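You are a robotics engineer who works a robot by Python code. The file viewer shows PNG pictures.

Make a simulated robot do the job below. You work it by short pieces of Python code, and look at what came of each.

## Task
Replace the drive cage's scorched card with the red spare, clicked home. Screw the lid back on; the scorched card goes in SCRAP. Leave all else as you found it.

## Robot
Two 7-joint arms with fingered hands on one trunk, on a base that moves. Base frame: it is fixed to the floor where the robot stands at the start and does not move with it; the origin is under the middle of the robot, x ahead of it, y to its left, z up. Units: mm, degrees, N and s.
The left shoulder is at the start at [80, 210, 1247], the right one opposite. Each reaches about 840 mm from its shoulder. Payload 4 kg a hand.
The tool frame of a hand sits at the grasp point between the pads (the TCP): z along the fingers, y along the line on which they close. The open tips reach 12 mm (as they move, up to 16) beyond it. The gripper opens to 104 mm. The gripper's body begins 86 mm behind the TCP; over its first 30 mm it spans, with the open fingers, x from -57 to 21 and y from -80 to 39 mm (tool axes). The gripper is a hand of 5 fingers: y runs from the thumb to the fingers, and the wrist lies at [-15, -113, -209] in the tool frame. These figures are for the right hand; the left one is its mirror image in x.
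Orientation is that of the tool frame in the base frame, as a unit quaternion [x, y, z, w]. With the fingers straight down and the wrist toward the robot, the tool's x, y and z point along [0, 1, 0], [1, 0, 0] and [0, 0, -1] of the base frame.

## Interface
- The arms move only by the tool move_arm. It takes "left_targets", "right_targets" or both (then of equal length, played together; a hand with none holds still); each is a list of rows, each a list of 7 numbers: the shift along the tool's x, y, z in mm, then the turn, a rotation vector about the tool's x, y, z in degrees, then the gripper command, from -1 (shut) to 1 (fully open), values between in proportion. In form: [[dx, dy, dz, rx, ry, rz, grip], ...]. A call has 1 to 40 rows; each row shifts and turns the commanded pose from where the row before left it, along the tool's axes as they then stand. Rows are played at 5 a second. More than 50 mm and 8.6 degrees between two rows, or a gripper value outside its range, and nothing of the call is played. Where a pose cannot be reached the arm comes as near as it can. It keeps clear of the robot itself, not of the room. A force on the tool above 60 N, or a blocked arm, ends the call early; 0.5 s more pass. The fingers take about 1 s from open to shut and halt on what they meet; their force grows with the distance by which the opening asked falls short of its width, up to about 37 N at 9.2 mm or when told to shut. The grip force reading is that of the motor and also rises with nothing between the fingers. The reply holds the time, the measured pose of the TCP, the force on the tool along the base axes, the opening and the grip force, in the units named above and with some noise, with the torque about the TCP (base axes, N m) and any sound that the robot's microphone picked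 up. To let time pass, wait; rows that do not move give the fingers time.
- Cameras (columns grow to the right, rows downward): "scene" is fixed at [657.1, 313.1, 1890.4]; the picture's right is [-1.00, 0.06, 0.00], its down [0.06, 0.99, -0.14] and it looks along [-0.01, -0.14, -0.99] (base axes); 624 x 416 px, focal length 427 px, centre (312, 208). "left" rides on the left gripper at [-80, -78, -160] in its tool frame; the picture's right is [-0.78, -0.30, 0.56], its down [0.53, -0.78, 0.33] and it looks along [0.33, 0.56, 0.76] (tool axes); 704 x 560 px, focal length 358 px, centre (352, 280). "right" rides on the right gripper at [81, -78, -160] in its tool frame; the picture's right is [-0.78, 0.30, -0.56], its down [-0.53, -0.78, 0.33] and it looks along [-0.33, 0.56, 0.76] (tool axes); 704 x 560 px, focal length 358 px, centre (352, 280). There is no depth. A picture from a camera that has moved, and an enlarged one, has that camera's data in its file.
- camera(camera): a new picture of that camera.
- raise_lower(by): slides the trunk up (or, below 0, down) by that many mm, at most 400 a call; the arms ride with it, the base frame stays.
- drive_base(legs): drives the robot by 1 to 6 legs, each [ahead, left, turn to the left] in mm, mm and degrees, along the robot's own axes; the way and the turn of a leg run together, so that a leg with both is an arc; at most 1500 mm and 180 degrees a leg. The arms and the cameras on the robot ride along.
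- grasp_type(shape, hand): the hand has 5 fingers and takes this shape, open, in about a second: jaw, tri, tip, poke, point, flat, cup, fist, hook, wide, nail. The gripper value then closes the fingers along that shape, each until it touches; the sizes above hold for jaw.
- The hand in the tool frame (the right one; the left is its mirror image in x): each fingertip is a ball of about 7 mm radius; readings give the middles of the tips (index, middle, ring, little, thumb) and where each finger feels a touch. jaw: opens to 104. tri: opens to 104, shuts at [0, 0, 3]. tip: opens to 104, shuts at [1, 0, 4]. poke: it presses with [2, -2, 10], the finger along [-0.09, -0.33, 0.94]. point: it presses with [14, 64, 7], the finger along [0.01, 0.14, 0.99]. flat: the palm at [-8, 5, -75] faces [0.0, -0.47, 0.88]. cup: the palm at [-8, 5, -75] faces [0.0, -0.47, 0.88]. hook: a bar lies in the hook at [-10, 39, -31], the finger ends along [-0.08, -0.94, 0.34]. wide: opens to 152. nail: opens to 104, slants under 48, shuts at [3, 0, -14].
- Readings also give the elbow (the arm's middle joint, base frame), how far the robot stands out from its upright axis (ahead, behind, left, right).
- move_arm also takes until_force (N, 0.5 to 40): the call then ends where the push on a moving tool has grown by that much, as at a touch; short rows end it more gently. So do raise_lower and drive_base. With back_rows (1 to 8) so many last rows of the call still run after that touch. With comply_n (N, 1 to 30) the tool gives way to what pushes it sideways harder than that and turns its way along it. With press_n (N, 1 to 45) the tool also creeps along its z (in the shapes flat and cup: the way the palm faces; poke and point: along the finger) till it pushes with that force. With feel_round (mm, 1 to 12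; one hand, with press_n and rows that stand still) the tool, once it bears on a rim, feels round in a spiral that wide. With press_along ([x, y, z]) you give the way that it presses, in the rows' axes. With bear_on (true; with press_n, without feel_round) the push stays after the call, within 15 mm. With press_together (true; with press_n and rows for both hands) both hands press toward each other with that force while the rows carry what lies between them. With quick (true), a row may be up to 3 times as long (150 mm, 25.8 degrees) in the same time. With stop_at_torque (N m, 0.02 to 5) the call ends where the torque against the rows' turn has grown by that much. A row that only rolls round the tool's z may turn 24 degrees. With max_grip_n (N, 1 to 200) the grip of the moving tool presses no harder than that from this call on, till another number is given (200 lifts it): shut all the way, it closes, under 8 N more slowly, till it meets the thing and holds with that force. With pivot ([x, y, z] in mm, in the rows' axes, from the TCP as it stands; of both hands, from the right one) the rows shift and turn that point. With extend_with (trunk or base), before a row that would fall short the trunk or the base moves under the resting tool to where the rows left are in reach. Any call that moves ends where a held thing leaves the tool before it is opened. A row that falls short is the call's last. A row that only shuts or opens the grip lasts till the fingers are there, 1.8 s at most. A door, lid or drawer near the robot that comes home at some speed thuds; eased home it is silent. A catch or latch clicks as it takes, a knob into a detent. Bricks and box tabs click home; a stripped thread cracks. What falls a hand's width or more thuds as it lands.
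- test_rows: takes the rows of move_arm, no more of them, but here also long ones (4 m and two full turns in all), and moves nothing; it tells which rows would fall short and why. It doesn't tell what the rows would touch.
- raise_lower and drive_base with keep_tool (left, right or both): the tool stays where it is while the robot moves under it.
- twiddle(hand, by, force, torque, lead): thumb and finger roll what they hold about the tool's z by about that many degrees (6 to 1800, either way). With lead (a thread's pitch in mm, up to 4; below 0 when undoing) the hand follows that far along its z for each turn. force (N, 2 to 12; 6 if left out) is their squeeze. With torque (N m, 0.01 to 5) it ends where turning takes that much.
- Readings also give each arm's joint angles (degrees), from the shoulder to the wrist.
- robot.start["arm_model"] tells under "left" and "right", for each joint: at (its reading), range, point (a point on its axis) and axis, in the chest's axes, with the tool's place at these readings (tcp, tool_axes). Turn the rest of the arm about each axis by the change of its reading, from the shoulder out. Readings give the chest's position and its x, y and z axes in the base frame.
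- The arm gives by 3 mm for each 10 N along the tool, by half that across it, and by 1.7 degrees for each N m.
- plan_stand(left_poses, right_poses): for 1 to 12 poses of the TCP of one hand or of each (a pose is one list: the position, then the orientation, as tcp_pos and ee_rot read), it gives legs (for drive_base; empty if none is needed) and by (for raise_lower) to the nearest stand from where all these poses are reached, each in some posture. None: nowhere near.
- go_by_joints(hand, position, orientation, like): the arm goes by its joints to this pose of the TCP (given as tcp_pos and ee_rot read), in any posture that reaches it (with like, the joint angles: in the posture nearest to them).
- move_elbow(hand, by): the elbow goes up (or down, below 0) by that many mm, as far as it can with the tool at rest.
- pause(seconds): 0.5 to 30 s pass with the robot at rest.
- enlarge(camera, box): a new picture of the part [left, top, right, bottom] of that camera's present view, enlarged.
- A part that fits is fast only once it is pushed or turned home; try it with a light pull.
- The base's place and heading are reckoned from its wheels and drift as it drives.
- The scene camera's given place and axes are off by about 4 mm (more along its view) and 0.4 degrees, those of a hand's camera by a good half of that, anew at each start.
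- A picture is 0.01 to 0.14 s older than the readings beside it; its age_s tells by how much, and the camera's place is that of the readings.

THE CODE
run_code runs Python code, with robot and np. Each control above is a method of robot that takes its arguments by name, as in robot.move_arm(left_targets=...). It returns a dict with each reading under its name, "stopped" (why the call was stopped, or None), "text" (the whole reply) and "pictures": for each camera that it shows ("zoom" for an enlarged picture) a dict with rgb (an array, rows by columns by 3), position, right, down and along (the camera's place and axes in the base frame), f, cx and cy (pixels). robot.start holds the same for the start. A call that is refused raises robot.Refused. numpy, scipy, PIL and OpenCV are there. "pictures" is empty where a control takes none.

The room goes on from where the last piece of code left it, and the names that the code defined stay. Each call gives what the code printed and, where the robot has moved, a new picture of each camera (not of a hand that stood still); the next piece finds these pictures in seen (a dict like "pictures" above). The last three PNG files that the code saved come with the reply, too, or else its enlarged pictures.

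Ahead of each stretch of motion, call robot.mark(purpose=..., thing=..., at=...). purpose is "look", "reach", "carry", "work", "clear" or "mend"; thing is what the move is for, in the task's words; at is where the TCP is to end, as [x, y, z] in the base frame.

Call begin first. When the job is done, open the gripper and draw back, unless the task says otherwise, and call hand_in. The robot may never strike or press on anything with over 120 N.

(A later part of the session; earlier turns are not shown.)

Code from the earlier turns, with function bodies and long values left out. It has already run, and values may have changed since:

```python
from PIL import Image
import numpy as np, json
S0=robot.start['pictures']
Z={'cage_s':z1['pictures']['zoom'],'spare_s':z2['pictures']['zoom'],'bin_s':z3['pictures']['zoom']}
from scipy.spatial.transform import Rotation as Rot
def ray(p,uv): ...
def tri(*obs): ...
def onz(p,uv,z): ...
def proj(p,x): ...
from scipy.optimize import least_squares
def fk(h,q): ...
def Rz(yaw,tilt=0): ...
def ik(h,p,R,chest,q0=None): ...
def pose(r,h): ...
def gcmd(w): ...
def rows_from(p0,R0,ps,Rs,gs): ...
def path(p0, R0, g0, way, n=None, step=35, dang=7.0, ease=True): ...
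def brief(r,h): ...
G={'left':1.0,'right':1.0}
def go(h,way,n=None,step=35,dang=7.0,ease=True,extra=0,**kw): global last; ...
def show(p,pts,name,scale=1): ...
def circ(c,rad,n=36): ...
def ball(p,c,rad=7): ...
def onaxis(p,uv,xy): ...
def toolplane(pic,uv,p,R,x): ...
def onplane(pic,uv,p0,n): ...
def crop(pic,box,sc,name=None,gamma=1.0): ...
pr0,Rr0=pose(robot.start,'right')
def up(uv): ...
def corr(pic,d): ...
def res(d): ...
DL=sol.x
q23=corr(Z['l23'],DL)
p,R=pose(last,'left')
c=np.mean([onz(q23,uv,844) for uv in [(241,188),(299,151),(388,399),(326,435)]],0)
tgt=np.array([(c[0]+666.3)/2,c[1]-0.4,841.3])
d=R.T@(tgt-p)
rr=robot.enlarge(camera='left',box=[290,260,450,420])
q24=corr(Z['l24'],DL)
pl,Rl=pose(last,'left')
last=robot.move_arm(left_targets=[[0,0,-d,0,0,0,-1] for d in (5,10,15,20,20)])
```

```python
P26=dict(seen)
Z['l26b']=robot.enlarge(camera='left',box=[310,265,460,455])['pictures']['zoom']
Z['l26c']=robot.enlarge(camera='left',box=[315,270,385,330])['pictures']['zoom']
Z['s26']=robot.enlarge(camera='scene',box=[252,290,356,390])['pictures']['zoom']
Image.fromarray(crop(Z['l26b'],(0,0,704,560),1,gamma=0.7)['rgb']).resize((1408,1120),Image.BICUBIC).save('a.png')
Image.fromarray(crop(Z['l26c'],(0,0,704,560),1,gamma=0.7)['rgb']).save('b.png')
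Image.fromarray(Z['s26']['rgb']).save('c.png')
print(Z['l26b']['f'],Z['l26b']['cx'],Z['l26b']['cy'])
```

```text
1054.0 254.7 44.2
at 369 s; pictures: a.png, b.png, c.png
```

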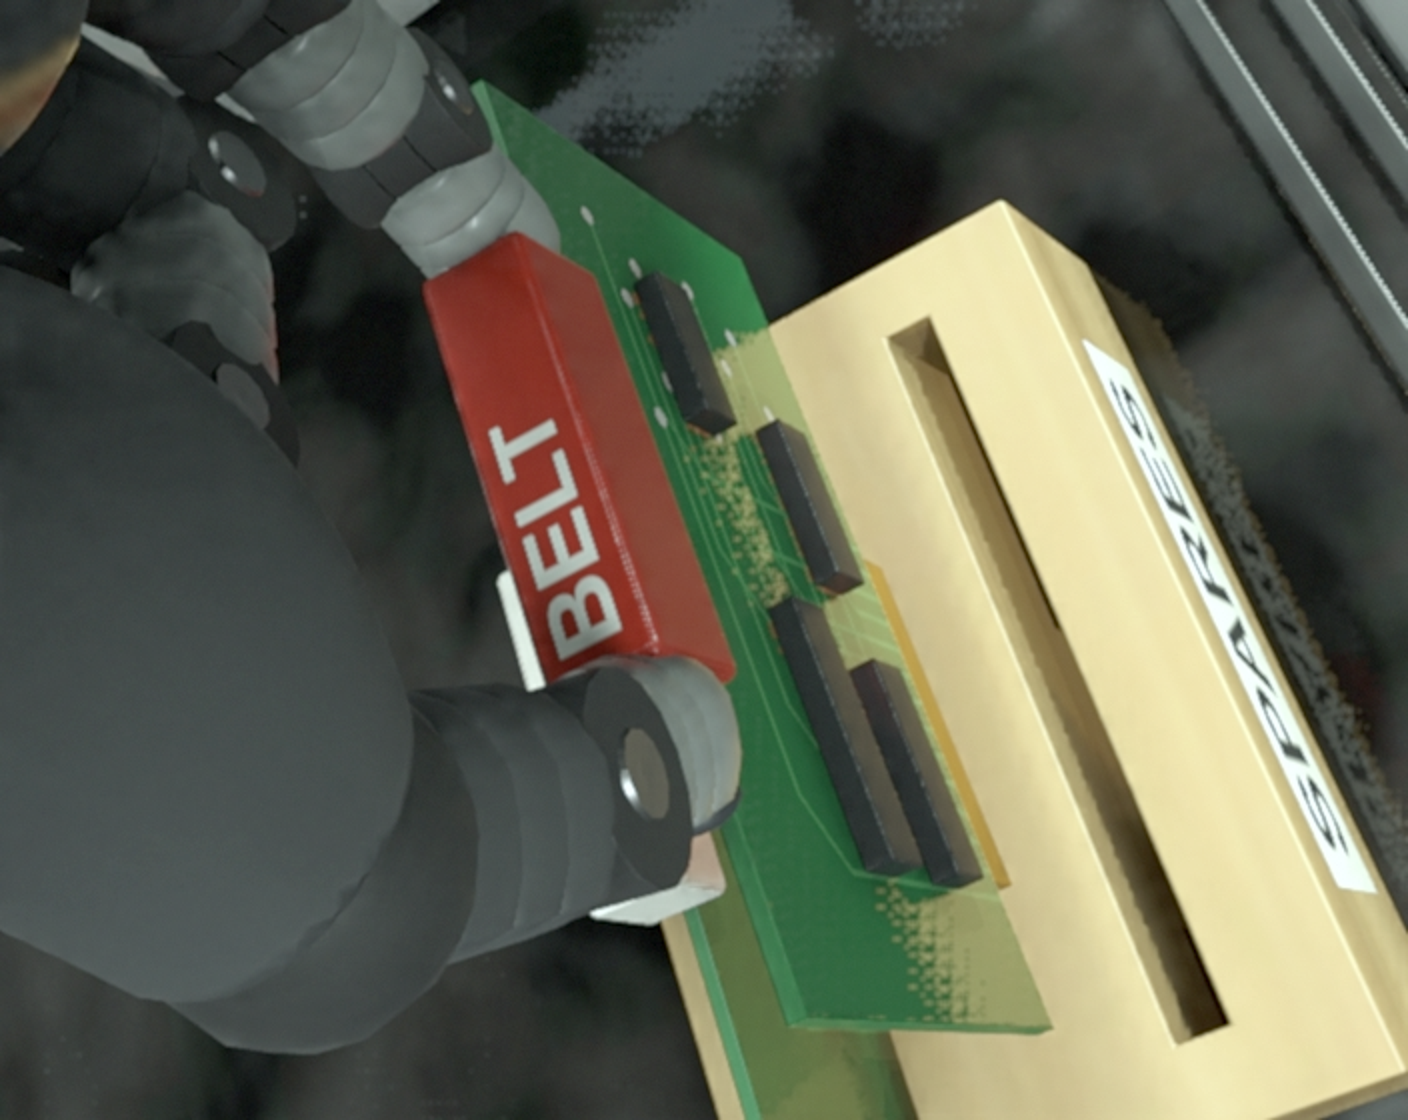

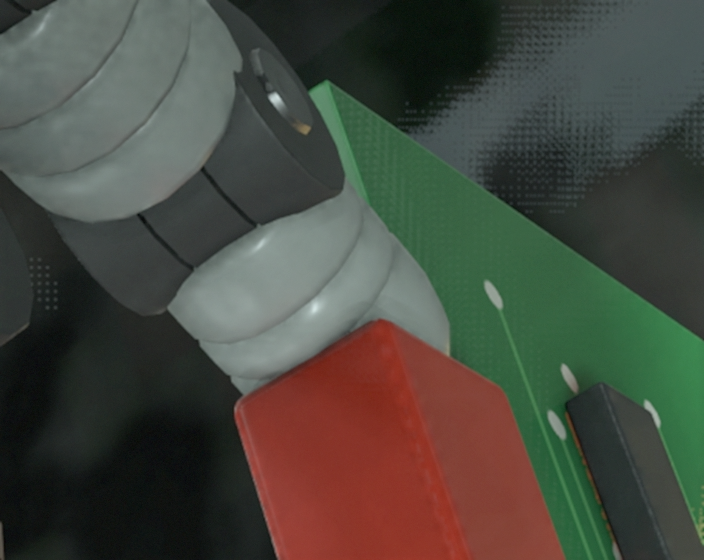

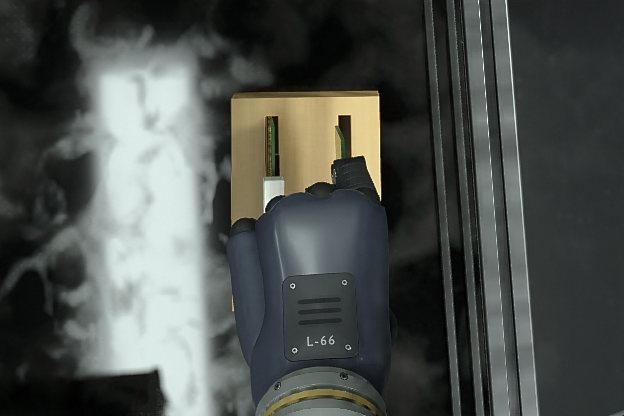

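```python
CAMT={'left':(np.array([-80.,-78,-160]),None)}
def totool(pic,p,R):
    q=dict(pic);q['position']=R.T@(np.array(pic['position'])-p)
    for k in('right','down','along'): q[k]=R.T@np.array(pic[k])
    return q
pl0,Rl0=pose(robot.start,'left');LT=totool(S0['left'],pl0,Rl0);print(LT['position'],LT['right'],LT['along'])
RT=totool(S0['right'],pr0,Rr0);print(RT['position'])
def toolcam(pic,hand):
    q=dict(pic);b=LT if hand=='left' else RT
    for k in('position','right','down','along'): q[k]=b[k]
    return corr(q,DL) if hand=='left' else q
def cardpts(H=79.5,top=16,tl=22,tb=15.5):
    return dict(ti=(-0.8,50,top),bi=(-0.8,50,H),tt=(-0.8,-50,top),bt=(-0.8,-50,H),g1=(-0.8,6.6,H+6.5),g2=(-0.8,-34.5,H+6.5),
      a=(5.7,tl-.3,0),b=(-5.7,tl-.3,0),c=(-6,tl,tb),d=(-5.7,-tl+.3,0),e=(-6,-tl,tb))
def fitcard(pic,o,free=True):
    q=toolcam(pic,'left')
    def f(x):
        M=cardpts(*(np.array([79.5,16,22,15.5])+x[6:]));Q=Rot.from_rotvec(np.radians(x[3:6])).as_matrix()
        return np.r_[np.concatenate([(proj(q,x[:3]+Q@np.array(M[k]))-np.array(v))/(1.0 if k in('ti','bi','tt','bt') else 2.0) for k,v in o.items()]),x[6:]/np.array([1.0,0.7,0.4,0.7]),(x[1]+0.6)/0.6]
    s=least_squares(f,np.zeros(10));return s.x,np.sqrt(np.mean(s.fun**2))
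o26={k:np.array(v)/2 for k,v in dict(ti=(481,80),bi=(741,258),tt=(805,1020),bt=(1052,1027),g1=(882,568),g2=(1011,884),a=(424,286),b=(519,231),c=(593,274),d=(657,650),e=(737,672)).items()}
X,e=fitcard(Z['l26b'],o26);print(np.round(X,2).tolist(),e)
```

```text
[ -81.2  -77.4 -161.1] [-0.8 -0.3  0.6] [0.3 0.6 0.8]
[  78.9  -79.2 -160.7]
[-0.24, -0.47, -1.66, -0.18, 2.46, 1.2, 1.59, -0.37, -0.29, -0.56] 0.6841305829598509
at 369 s; pictures: none, as the robot has not moved
```

```python
Qc=Rot.from_rotvec(np.radians(X[3:6])).as_matrix();tc=X[:3]
RI=Rz(0)@Qc.T
def tcp_for(top): return np.array(top,float)-RI@tc
p,R=pose(last,'left')
tg=tcp_for([719.8,204.4,962])
r=go('left',[(np.array([680,440,965.]),Rz(-72),-1),(np.array([708,320,992.]),Rz(-30)@Qc.T,-1),(np.array([719.5,222,988.]),Rz(-3)@Qc.T,-1),(tg+[0,0,14],RI,-1),(tg,RI,-1)],step=28,dang=6.5)
print(tg)
Z['l27']=robot.enlarge(camera='left',box=[310,265,500,475])['pictures']['zoom']
Image.fromarray(crop(Z['l27'],(0,0,704,560),1,gamma=0.7)['rgb']).resize((1408,1120),Image.BICUBIC).save('a.png')
```

```text
left t 372.2 p [721.6 203.8 959.8] yaw 0.8 z-axis [0.0, -0.042, -0.999] F [-0.6, 0.4, 0.5] T [-0.01, 0.01, 0.05] open 32.7 gf 28.1 stopped None
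  tips [[-1.4, 24.8, 4.1], [8.7, -3.4, -57.9], [25.1, -4.6, -64.6], [36.4, -6.4, -70.0], [-1.8, -27.0, 3.2]] q [15.1, 39.3, -56.1, 100.0, 8.5, -93.3, 47.7]
  >> left_touch: [[-1.2, 22.1, 3.8], -, -, -, [-2.1, -22.3, 2.6]]
  >> left joints allow a turn about the tool's z of: [210.0, -40.0]
[720.3 204.6 960.3]
at 372 s; pictures: scene, left, a.png
```

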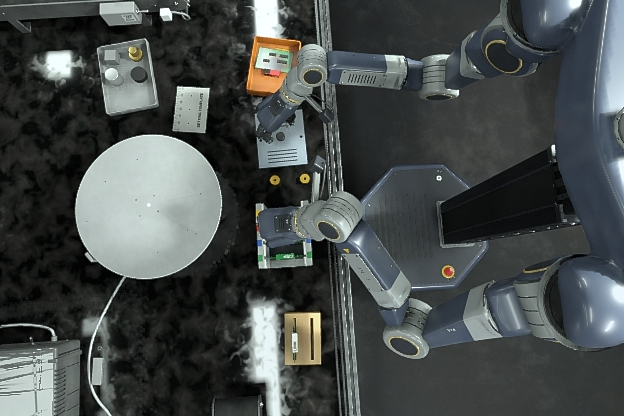

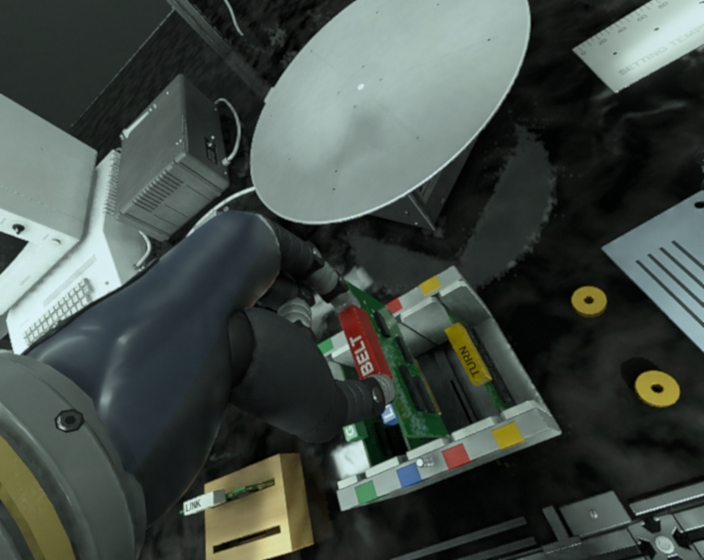

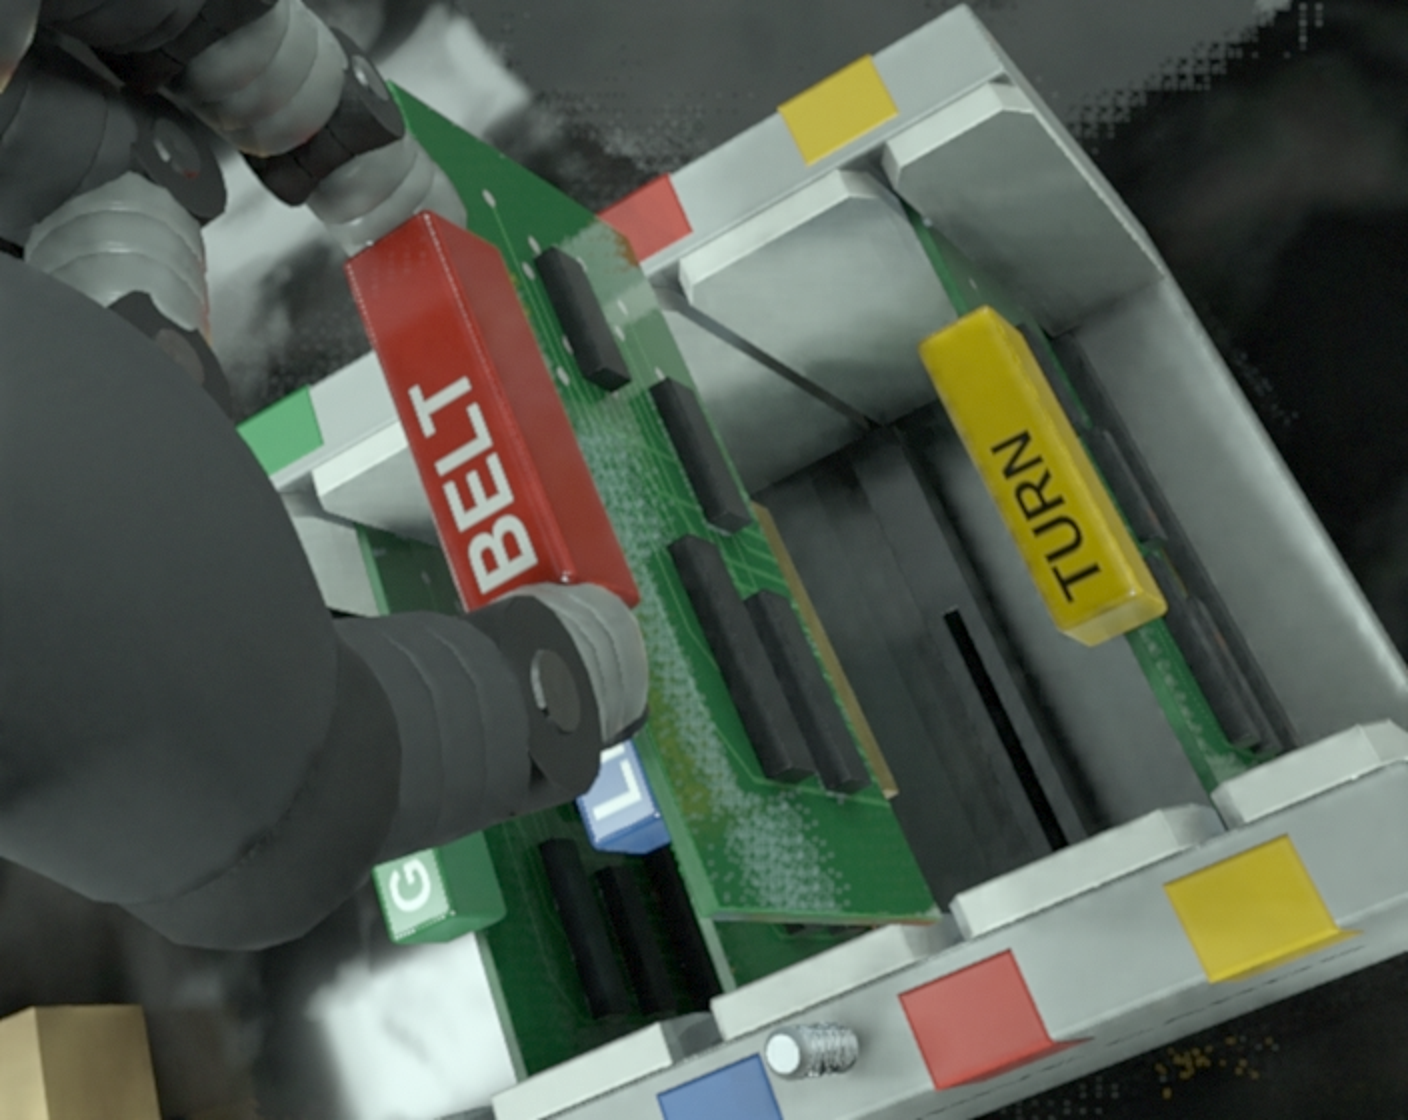

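```python
s21=Z['s21']
pp={k:onz(s21,uv,863.5) for k,uv in dict(nyi=(417,63),nyo=(441,62),ngi=(433,328),ngo=(457,327),fyo=(165.5,80),fyi=(190,79),fgo=(178,345),fgi=(202,344),nri0=(422,139),nri1=(424,172)).items()}
for k,v in pp.items(): print(k,v)
def cagepts(a=50.5,b=62,pitch=36,m=7.8):
    M={}
    for k,n in enumerate('yrbg'):
        y=(k-1)*pitch
        for e,sx in(('n',-1),('f',1)):
            for w,xx in(('i',a),('o',b)):
                for s_,sy in(('-',-1),('+',1)): M[e+n+w+s_]=np.array([sx*xx,y+sy*m,0])
    M['ns']=np.array([-56.3,pitch/2,19.]);M['fs']=np.array([56.3,pitch/2,19.])
    return M
def fitcage(pic,o,hand,x0):
    q=toolcam(pic,hand)
    def f(x):
        M=cagepts(*(np.array([50.5,62,36,7.8])+x[6:]));Q=Rot.from_rotvec(x[3:6]).as_matrix()
        return np.r_[np.concatenate([(proj(q,x[:3]+Q@M[k])-np.array(v))/(3.0 if k.endswith('s') else 1.0) for k,v in o.items()]),x[6:]/np.array([0.5,0.5,0.3,0.5])]
    s=least_squares(f,np.r_[x0,np.zeros(4)]);return s.x,np.sqrt(np.mean(s.fun**2))
p,R=pose(last,'left')
oc={k:np.array(v)/2 for k,v in {'nri-':(1011,952),'nri+':(900,995),'nro+':(935,1088),'nro-':(1050,1043),'nyi-':(1287,836),'nyi+':(1166,884),'nyo+':(1211,980),'nyo-':(1337,931),'fyo-':(869,56),'fyo+':(778,106),'fyi+':(808,164),'fyi-':(898,115),'fro-':(668,175),'fri-':(692,231),'fgo-':(308,388),'fgi-':(324,443),'nbi-':(760,1057),'nbi+':(657,1096),'ns':(783,1053)}.items()}
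Y,e=fitcage(Z['l27'],oc,'left',np.r_[R.T@(np.array([720,204.4,863.5])-p),Rot.from_matrix(R.T).as_rotvec()]);print('cage',np.round(Y,2).tolist(),e)
Qg=Rot.from_rotvec(Y[3:6]).as_matrix()
print('cage in base',p+R@Y[:3],np.round(np.degrees(Rot.from_matrix(R@Qg).as_rotvec()),2).tolist())
o27={k:np.array(v)/2 for k,v in dict(ti=(395,80),bi=(624,234),tt=(717,913),bt=(938,918),g1=(764,508),g2=(897,794),a=(346,263),b=(425,210),c=(497,248),d=(567,578),e=(638,601)).items()}
X2,e=fitcard(Z['l27'],o27);print('card',np.round(X2,2).tolist(),e)
Q2=Rot.from_rotvec(np.radians(X2[3:6])).as_matrix()
for n,v in [('top',(0,0,0)),('bottom near',(0,-50,80.5)),('bottom far',(0,50,80.5))]: print(n,Qg.T@(X2[:3]+Q2@np.array(v)-Y[:3]))
print('rel rot',np.round(np.degrees(Rot.from_matrix(Qg.T@Q2@Rz(0).T).as_rotvec()),2).tolist())
```

```text
nyi [667.2 162.6 863.5]
nyo [656.  162.8 863.5]
ngi [666.8 285.9 863.5]
ngo [655.8 286.1 863.5]
fyo [784.8 163.6 863.5]
fyi [773.4 163.8 863.5]
fgo [784.1 286.7 863.5]
fgi [773.1 286.9 863.5]
nri0 [666.9 198.4 863.5]
nri1 [666.9 213.8 863.5]
cage [3.17, -3.11, 87.6, -2.2, -2.22, 0.04, 1.67, 0.64, -0.7, -0.24] 0.9427765361317809
cage in base [718.5 203.2 872.1] [-0.58, -0.16, 0.29]
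card [-0.84, -0.57, -1.57, -0.14, 1.74, -1.05, 0.54, 0.42, -0.33, -0.59] 0.6145566541612094
top [ 2.8 -1.1 89.2]
bottom near [-47.2  -2.6   8.8]
bottom far [52.7  0.1  8.7]
rel rot [-0.1, 0.05, 1.58]
at 372 s; pictures: none, as the robot has not moved
```

```python
def fitcage(pic,o,hand,x0):
    q=toolcam(pic,hand)
    def f(x):
        M=cagepts(*(np.array([53.1,64.2,36,7.8])+x[6:]));Q=Rot.from_rotvec(x[3:6]).as_matrix()
        return np.r_[np.concatenate([(proj(q,x[:3]+Q@M[k])-np.array(v))/(3.0 if k.endswith('s') else 1.0) for k,v in o.items()]),x[6:]/np.array([0.3,0.3,0.2,0.4])]
    s=least_squares(f,np.r_[x0,np.zeros(4)]);return s.x,np.sqrt(np.mean(s.fun**2))
def report(Y,X2,p,R):
    Qg=Rot.from_rotvec(Y[3:6]).as_matrix();Q2=Rot.from_rotvec(np.radians(X2[3:6])).as_matrix()
    print('cage in base',p+R@Y[:3],np.round(np.degrees(Rot.from_matrix(R@Qg).as_rotvec()),2).tolist())
    for n,v in [('top',(0,0,0)),('bottom near',(0,-50,80.5)),('bottom far',(0,50,80.5))]: print(n,Qg.T@(X2[:3]+Q2@np.array(v)-Y[:3]))
    print('rel rot',np.round(np.degrees(Rot.from_matrix(Qg.T@Q2@Rz(0).T).as_rotvec()),2).tolist())
Y,e=fitcage(Z['l27'],oc,'left',Y[:6]);print('cage',np.round(Y,2).tolist(),e)
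report(Y,X2,p,R)
q=toolcam(Z['l27'],'left');Qg=Rot.from_rotvec(Y[3:6]).as_matrix()
pts=[Y[:3]+Qg@np.array([x,0,z]) for x in (-50.5,46.5,50.5) for z in np.arange(-90,1,6)]+[Y[:3]+Qg@np.array([x,0,-87.]) for x in np.arange(-36,9,4)]
q['rgb']=crop(Z['l27'],(0,0,704,560),1,gamma=0.7)['rgb']
show(q,pts,'a.png',2)
```

```text
cage [4.9, -1.41, 92.82, -2.19, -2.21, 0.04, 0.26, -0.12, -0.03, -0.1] 0.5504862032202
cage in base [720.1 204.7 866.9] [-0.35, 0.08, 0.35]
top [ 0.8 -2.3 94.5]
bottom near [-49.   -4.1  13.9]
bottom far [51.  -1.5 14.2]
rel rot [-0.35, -0.18, 1.51]
at 372 s; pictures: a.png
```

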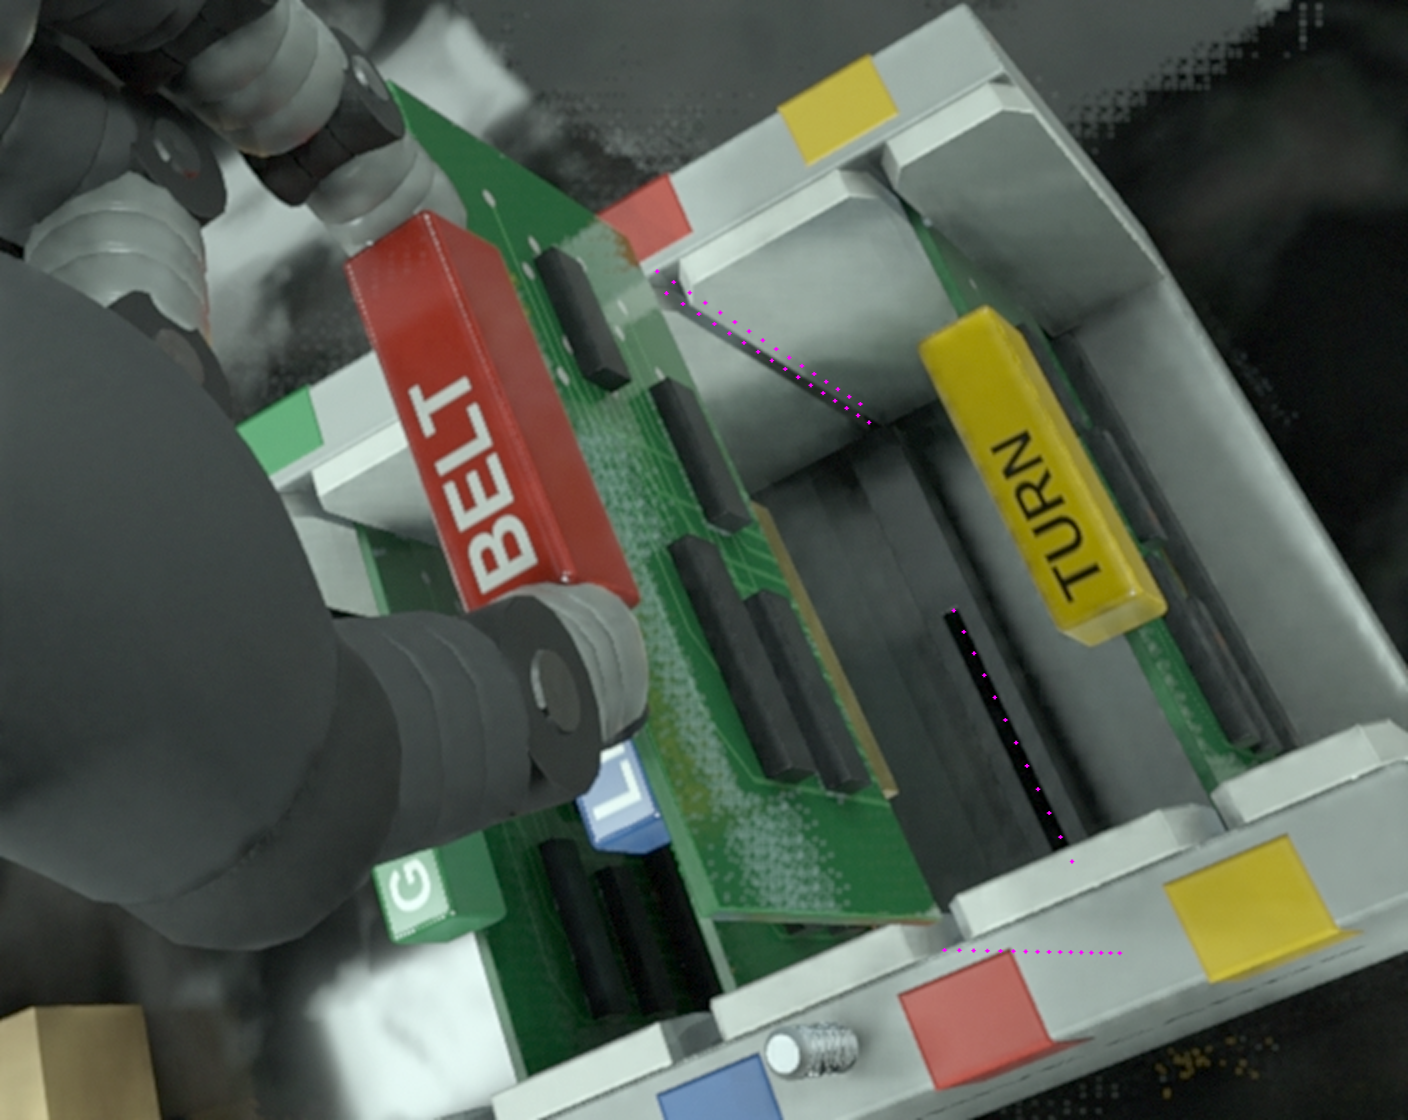

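```python
p,R=pose(last,'left')
Rn=Rot.from_euler('z',-1.5,degrees=True).as_matrix()@Rot.from_euler('x',0.2,degrees=True).as_matrix()@R
p1=p+np.array([-0.8,2.2,-8])
rows=rows_from(p,R,[p1]+[p1-[0,0,4*i] for i in range(1,7)],[Rn]*7,[-1]*7)
last=robot.move_arm(left_targets=rows,until_force=3);brief(last,'left')
Z['l28']=robot.enlarge(camera='left',box=[310,265,500,475])['pictures']['zoom']
Image.fromarray(crop(Z['l28'],(0,0,704,560),1,gamma=0.7)['rgb']).resize((1408,1120),Image.BICUBIC).save('a.png')
```

```text
left t 374.1 p [718.5 207.3 928.4] yaw -0.5 z-axis [-0.003, -0.042, -0.999] F [0.0, 0.2, 0.7] T [0.0, -0.05, 0.07] open 32.7 gf 27.9 stopped None
  tips [[-1.4, 24.8, 4.1], [8.7, -3.4, -57.9], [25.1, -4.6, -64.6], [36.4, -6.4, -70.0], [-1.8, -27.2, 3.4]] q [17.9, 34.8, -58.2, 98.7, 6.2, -87.9, 45.4]
  >> left_touch: [[-1.2, 22.4, 4.0], -, -, -, [-1.3, -22.3, 2.9]]
  >> left joints allow a turn about the tool's z of: [210.0, -50.0]
at 374 s; pictures: scene, left, a.png
```

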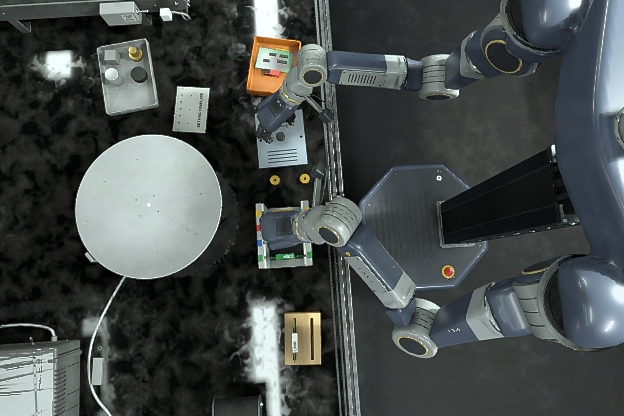

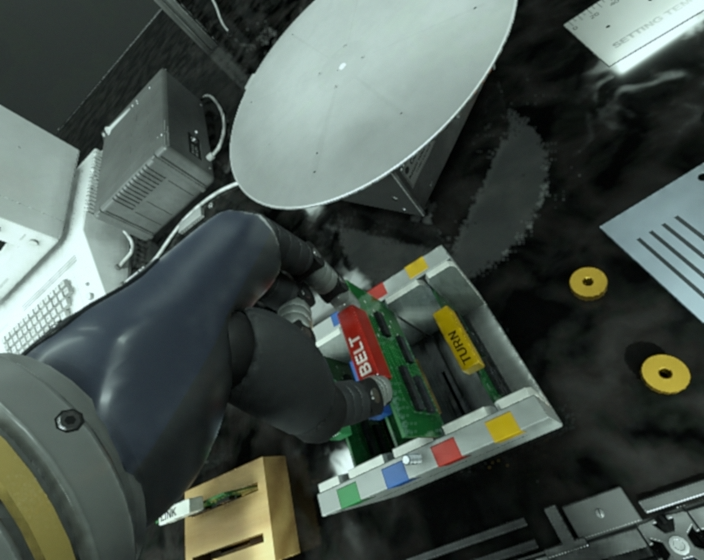

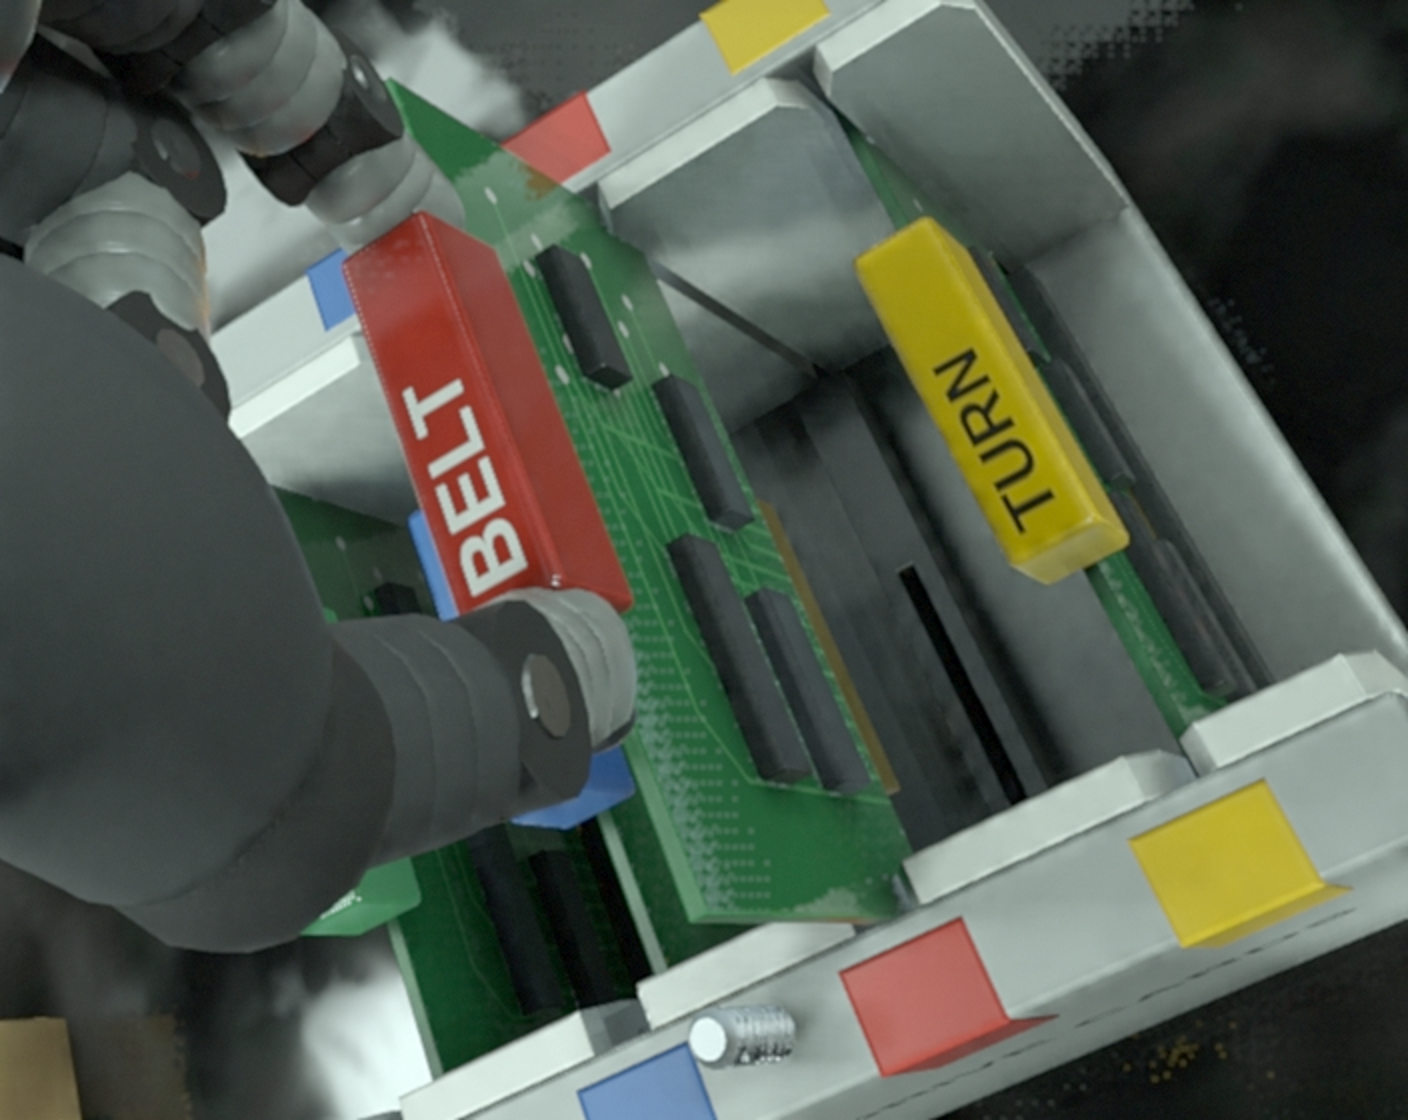

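```python
p,R=pose(last,'left')
rows=[list(R.T@np.array([0,dy,-dz]))+[0,0,0,-1] for dy,dz in [(-0.6,10),(-0.4,12),(0,12),(0,10),(0,6),(0,4),(0,3),(0,3),(0,3),(0,3)]]
last=robot.move_arm(left_targets=rows,until_force=5);brief(last,'left')
Z['l29']=robot.enlarge(camera='left',box=[290,215,520,465])['pictures']['zoom']
Image.fromarray(crop(Z['l29'],(0,0,704,560),1,gamma=0.7)['rgb']).resize((1408,1120),Image.BICUBIC).save('a.png')
```

```text
left t 377.9 p [718.7 205.7 866.4] yaw -0.5 z-axis [-0.006, -0.04, -0.999] F [0.4, -2.0, 0.1] T [0.01, 0.02, 0.06] open 32.7 gf 28.4 stopped stopped in row 10 (left hand): the force on the tool changed by as much as was asked; the commanded pose now lies on the row's line, as far along as the tool got
  tips [[-1.4, 24.8, 4.1], [8.7, -3.4, -57.9], [25.1, -4.6, -64.6], [36.4, -6.4, -70.0], [-1.8, -27.2, 3.4]] q [20.1, 27.6, -60.7, 92.7, 0.8, -77.3, 44.7]
  >> left_touch: [[-1.0, 22.0, 3.5], -, -, -, [-1.5, -22.0, 3.2]]
  >> left joints allow a turn about the tool's z of: [200.0, -80.0]
  >> stopped in row 10 (left hand): the force on the tool changed by as much as was asked; the commanded pose now lies on the row's line, as far along as the tool got
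at 378 s; pictures: scene, left, a.png
```

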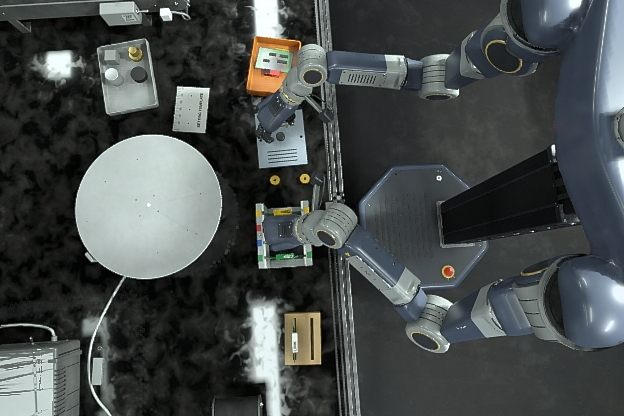

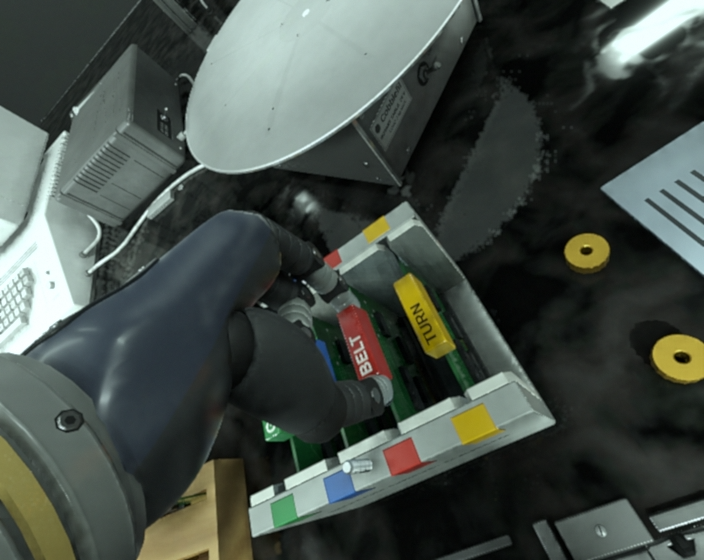

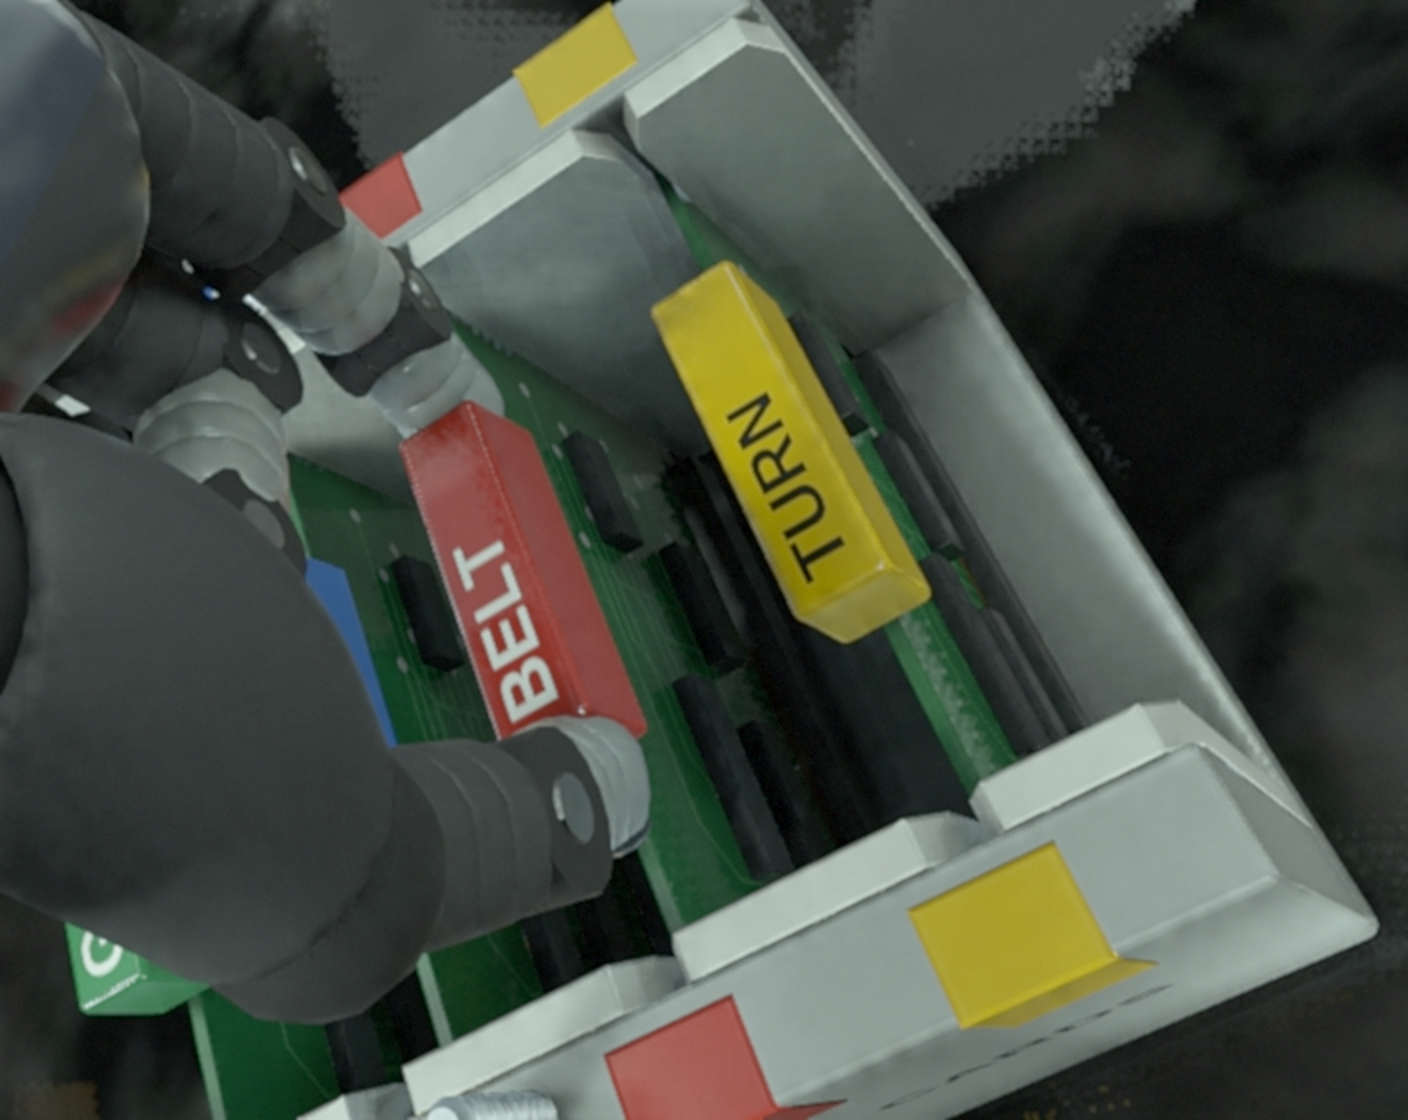

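```python
robot.mark(purpose='work',thing="red spare card",at=[719,205,861.5])
p,R=pose(last,'left')
rows=[list(R.T@np.array([0,-0.07,-1.5]))+[0,0,0,-1] for i in range(10)]
last=robot.move_arm(left_targets=rows,until_force=25);brief(last,'left')
Z['l30']=robot.enlarge(camera='left',box=[290,215,520,465])['pictures']['zoom']
Image.fromarray(crop(Z['l30'],(0,0,704,560),1,gamma=0.7)['rgb']).resize((1408,1120),Image.BICUBIC).save('a.png')
```

```text
left t 380.1 p [719.8 205.9 860.6] yaw -0.5 z-axis [0.004, -0.044, -0.999] F [-2.7, 0.3, 16.5] T [-0.03, 0.1, 0.06] open 33.3 gf 27.6 stopped None
  tips [[-1.4, 24.8, 4.1], [8.7, -3.4, -57.9], [25.1, -4.6, -64.6], [36.4, -6.4, -70.0], [-1.8, -27.2, 3.4]] q [20.3, 26.8, -60.9, 91.7, -0.1, -75.4, 44.8]
  >> left_touch: [[-0.7, 21.0, 4.3], -, -, -, [-1.8, -23.6, 3.1]]
  >> left joints allow a turn about the tool's z of: [190.0, -150.0]
  >> heard: snap
at 380 s; pictures: scene, left, a.png
```

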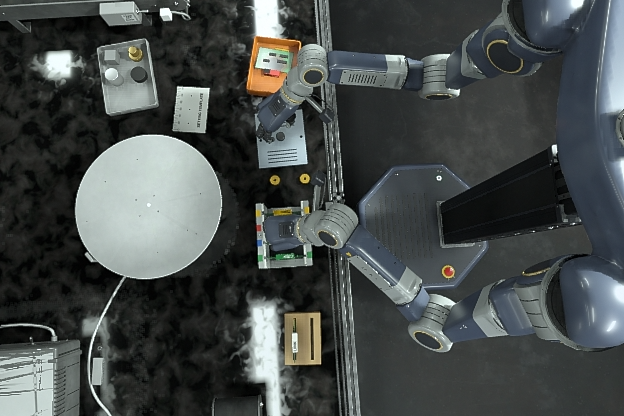

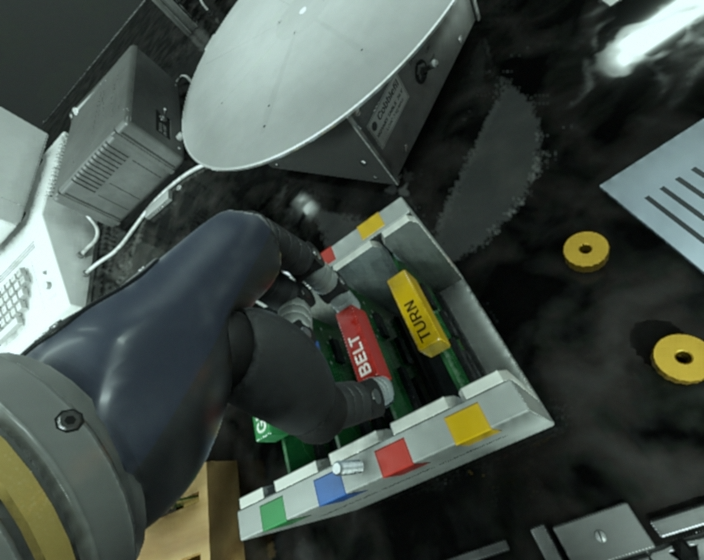

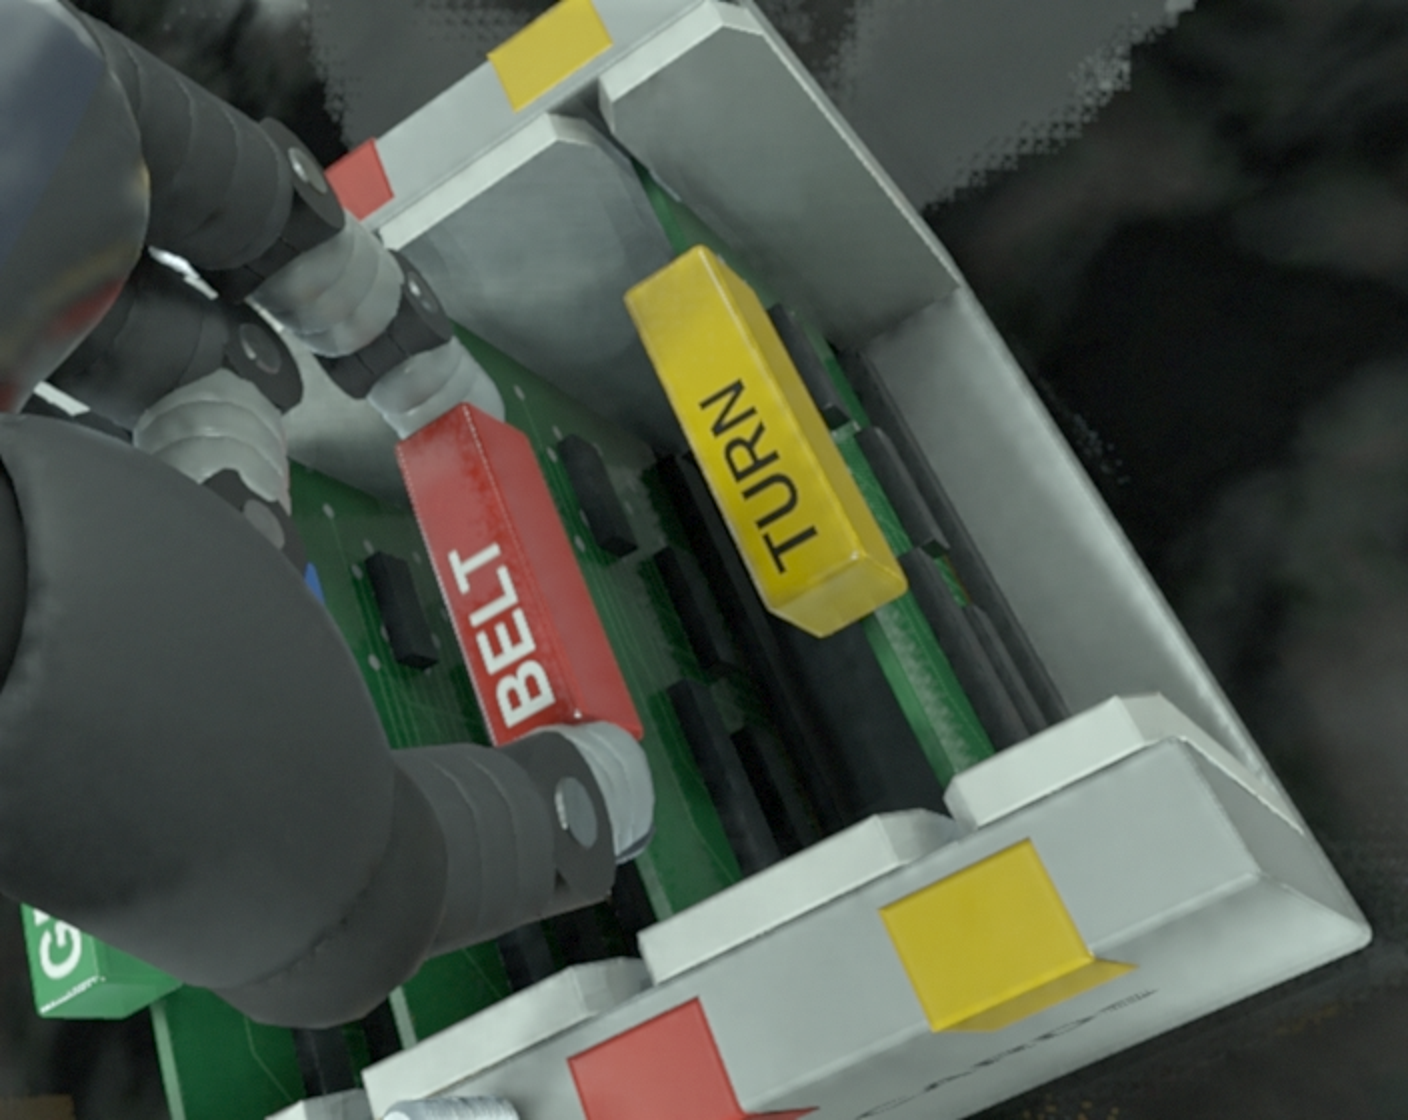

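```python
p,R=pose(last,'left')
rows=[list(R.T@np.array([-0.1,0,3.0]))+[0,0,0,-1] for i in range(3)]+[[0,0,0,0,0,0,-1]]*2
last=robot.move_arm(left_targets=rows);brief(last,'left');print(last.get('left_mean force'))
fz=last['left_mean force'][2]
up=float(np.clip((fz+3.5)/1.8,0,3.0));print(up)
if up>0.3:
    last=robot.move_arm(left_targets=[list(R.T@np.array([0,0,up]))+[0,0,0,-1]]+[[0,0,0,0,0,0,-1]]*2);brief(last,'left');print(last.get('left_mean force'))
Z['l31']=robot.enlarge(camera='left',box=[290,215,520,465])['pictures']['zoom']
```

```text
left t 381.1 p [719.4 204.8 861.1] yaw -0.5 z-axis [-0.002, -0.038, -0.999] F [-2.3, 0.2, 3.5] T [0.0, -0.01, 0.03] open 33.3 gf 28.1 stopped None
  tips [[-1.4, 24.8, 4.1], [8.7, -3.4, -57.9], [25.1, -4.6, -64.6], [36.4, -6.4, -70.0], [-1.8, -27.2, 3.4]] q [20.1, 26.9, -60.7, 92.0, 0.1, -76.1, 44.6]
  >> left_touch: [[-0.7, 21.2, 4.0], -, -, -, [-1.0, -23.3, 3.1]]
  >> left joints allow a turn about the tool's z of: [190.0, -80.0]
[-0.73, 0.45, 3.57]
3.0
left t 381.8 p [719.2 204.8 861.6] yaw -0.5 z-axis [-0.003, -0.04, -0.999] F [0.4, 0.6, -3.4] T [-0.02, -0.05, 0.03] open 33.3 gf 27.9 stopped None
  tips [[-1.4, 24.8, 4.1], [8.7, -3.4, -57.9], [25.1, -4.6, -64.6], [36.4, -6.4, -70.0], [-1.8, -27.2, 3.4]] q [20.0, 26.9, -60.6, 92.2, 0.1, -76.5, 44.6]
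  >> left_touch: [[-0.4, 21.3, 3.9], -, -, -, [-1.3, -23.2, 2.9]]
  >> left joints allow a turn about the tool's z of: [190.0, -80.0]
[-0.47, 0.54, -2.53]
at 382 s; pictures: scene, 144_zoom.png
```

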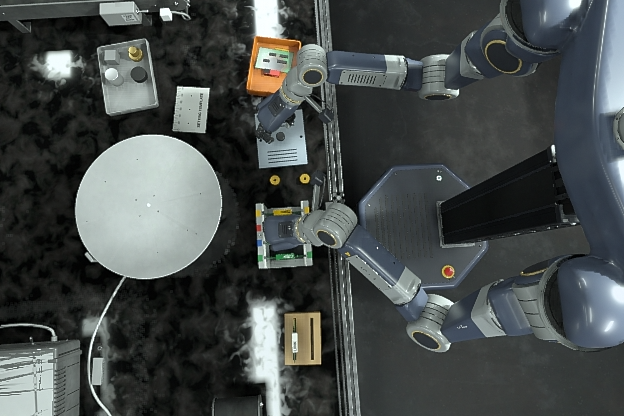

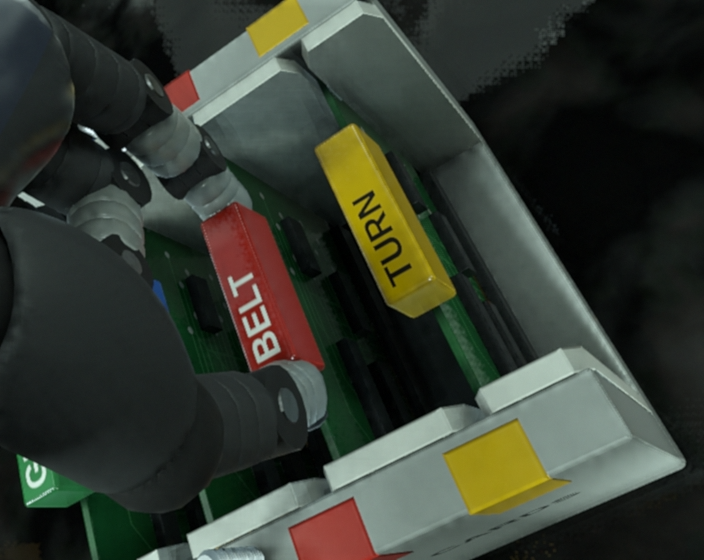

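```python
robot.mark(purpose='clear',thing="red spare card",at=[610,480,960])
p,R=pose(last,'left')
last=robot.move_arm(left_targets=[list(R.T@np.array([0,0,-1.0]))+[0,0,0,gcmd(49)]]+[[0,0,0,0,0,0,gcmd(49)]]);G['left']=gcmd(49);brief(last,'left')
Z['r32']=robot.enlarge(camera='right',box=[110,220,400,560])['pictures']['zoom']
print(Z['r32']['position'],pose(last,'right')[0])
Image.fromarray(Z['r32']['rgb']).resize((1408,1120),Image.BICUBIC).save('a.png')
```

```text
left t 382.8 p [719.8 205.7 862.8] yaw -0.5 z-axis [-0.004, -0.044, -0.999] F [-0.9, -0.6, 0.5] T [0.03, -0.02, 0.01] open 50.6 gf 0.1 stopped None
  tips [[0.2, 33.6, 4.0], [9.4, -3.5, -52.4], [25.3, -4.8, -61.7], [37.0, -6.1, -67.0], [-1.2, -33.6, 3.1]] q [19.9, 27.0, -60.6, 92.2, 0.2, -76.5, 44.6]
  >> left joints allow a turn about the tool's z of: [190.0, -80.0]
[613.2 -24.5 972.4] [720.1 -51.9 812. ]
at 383 s; pictures: scene, left, a.png
```

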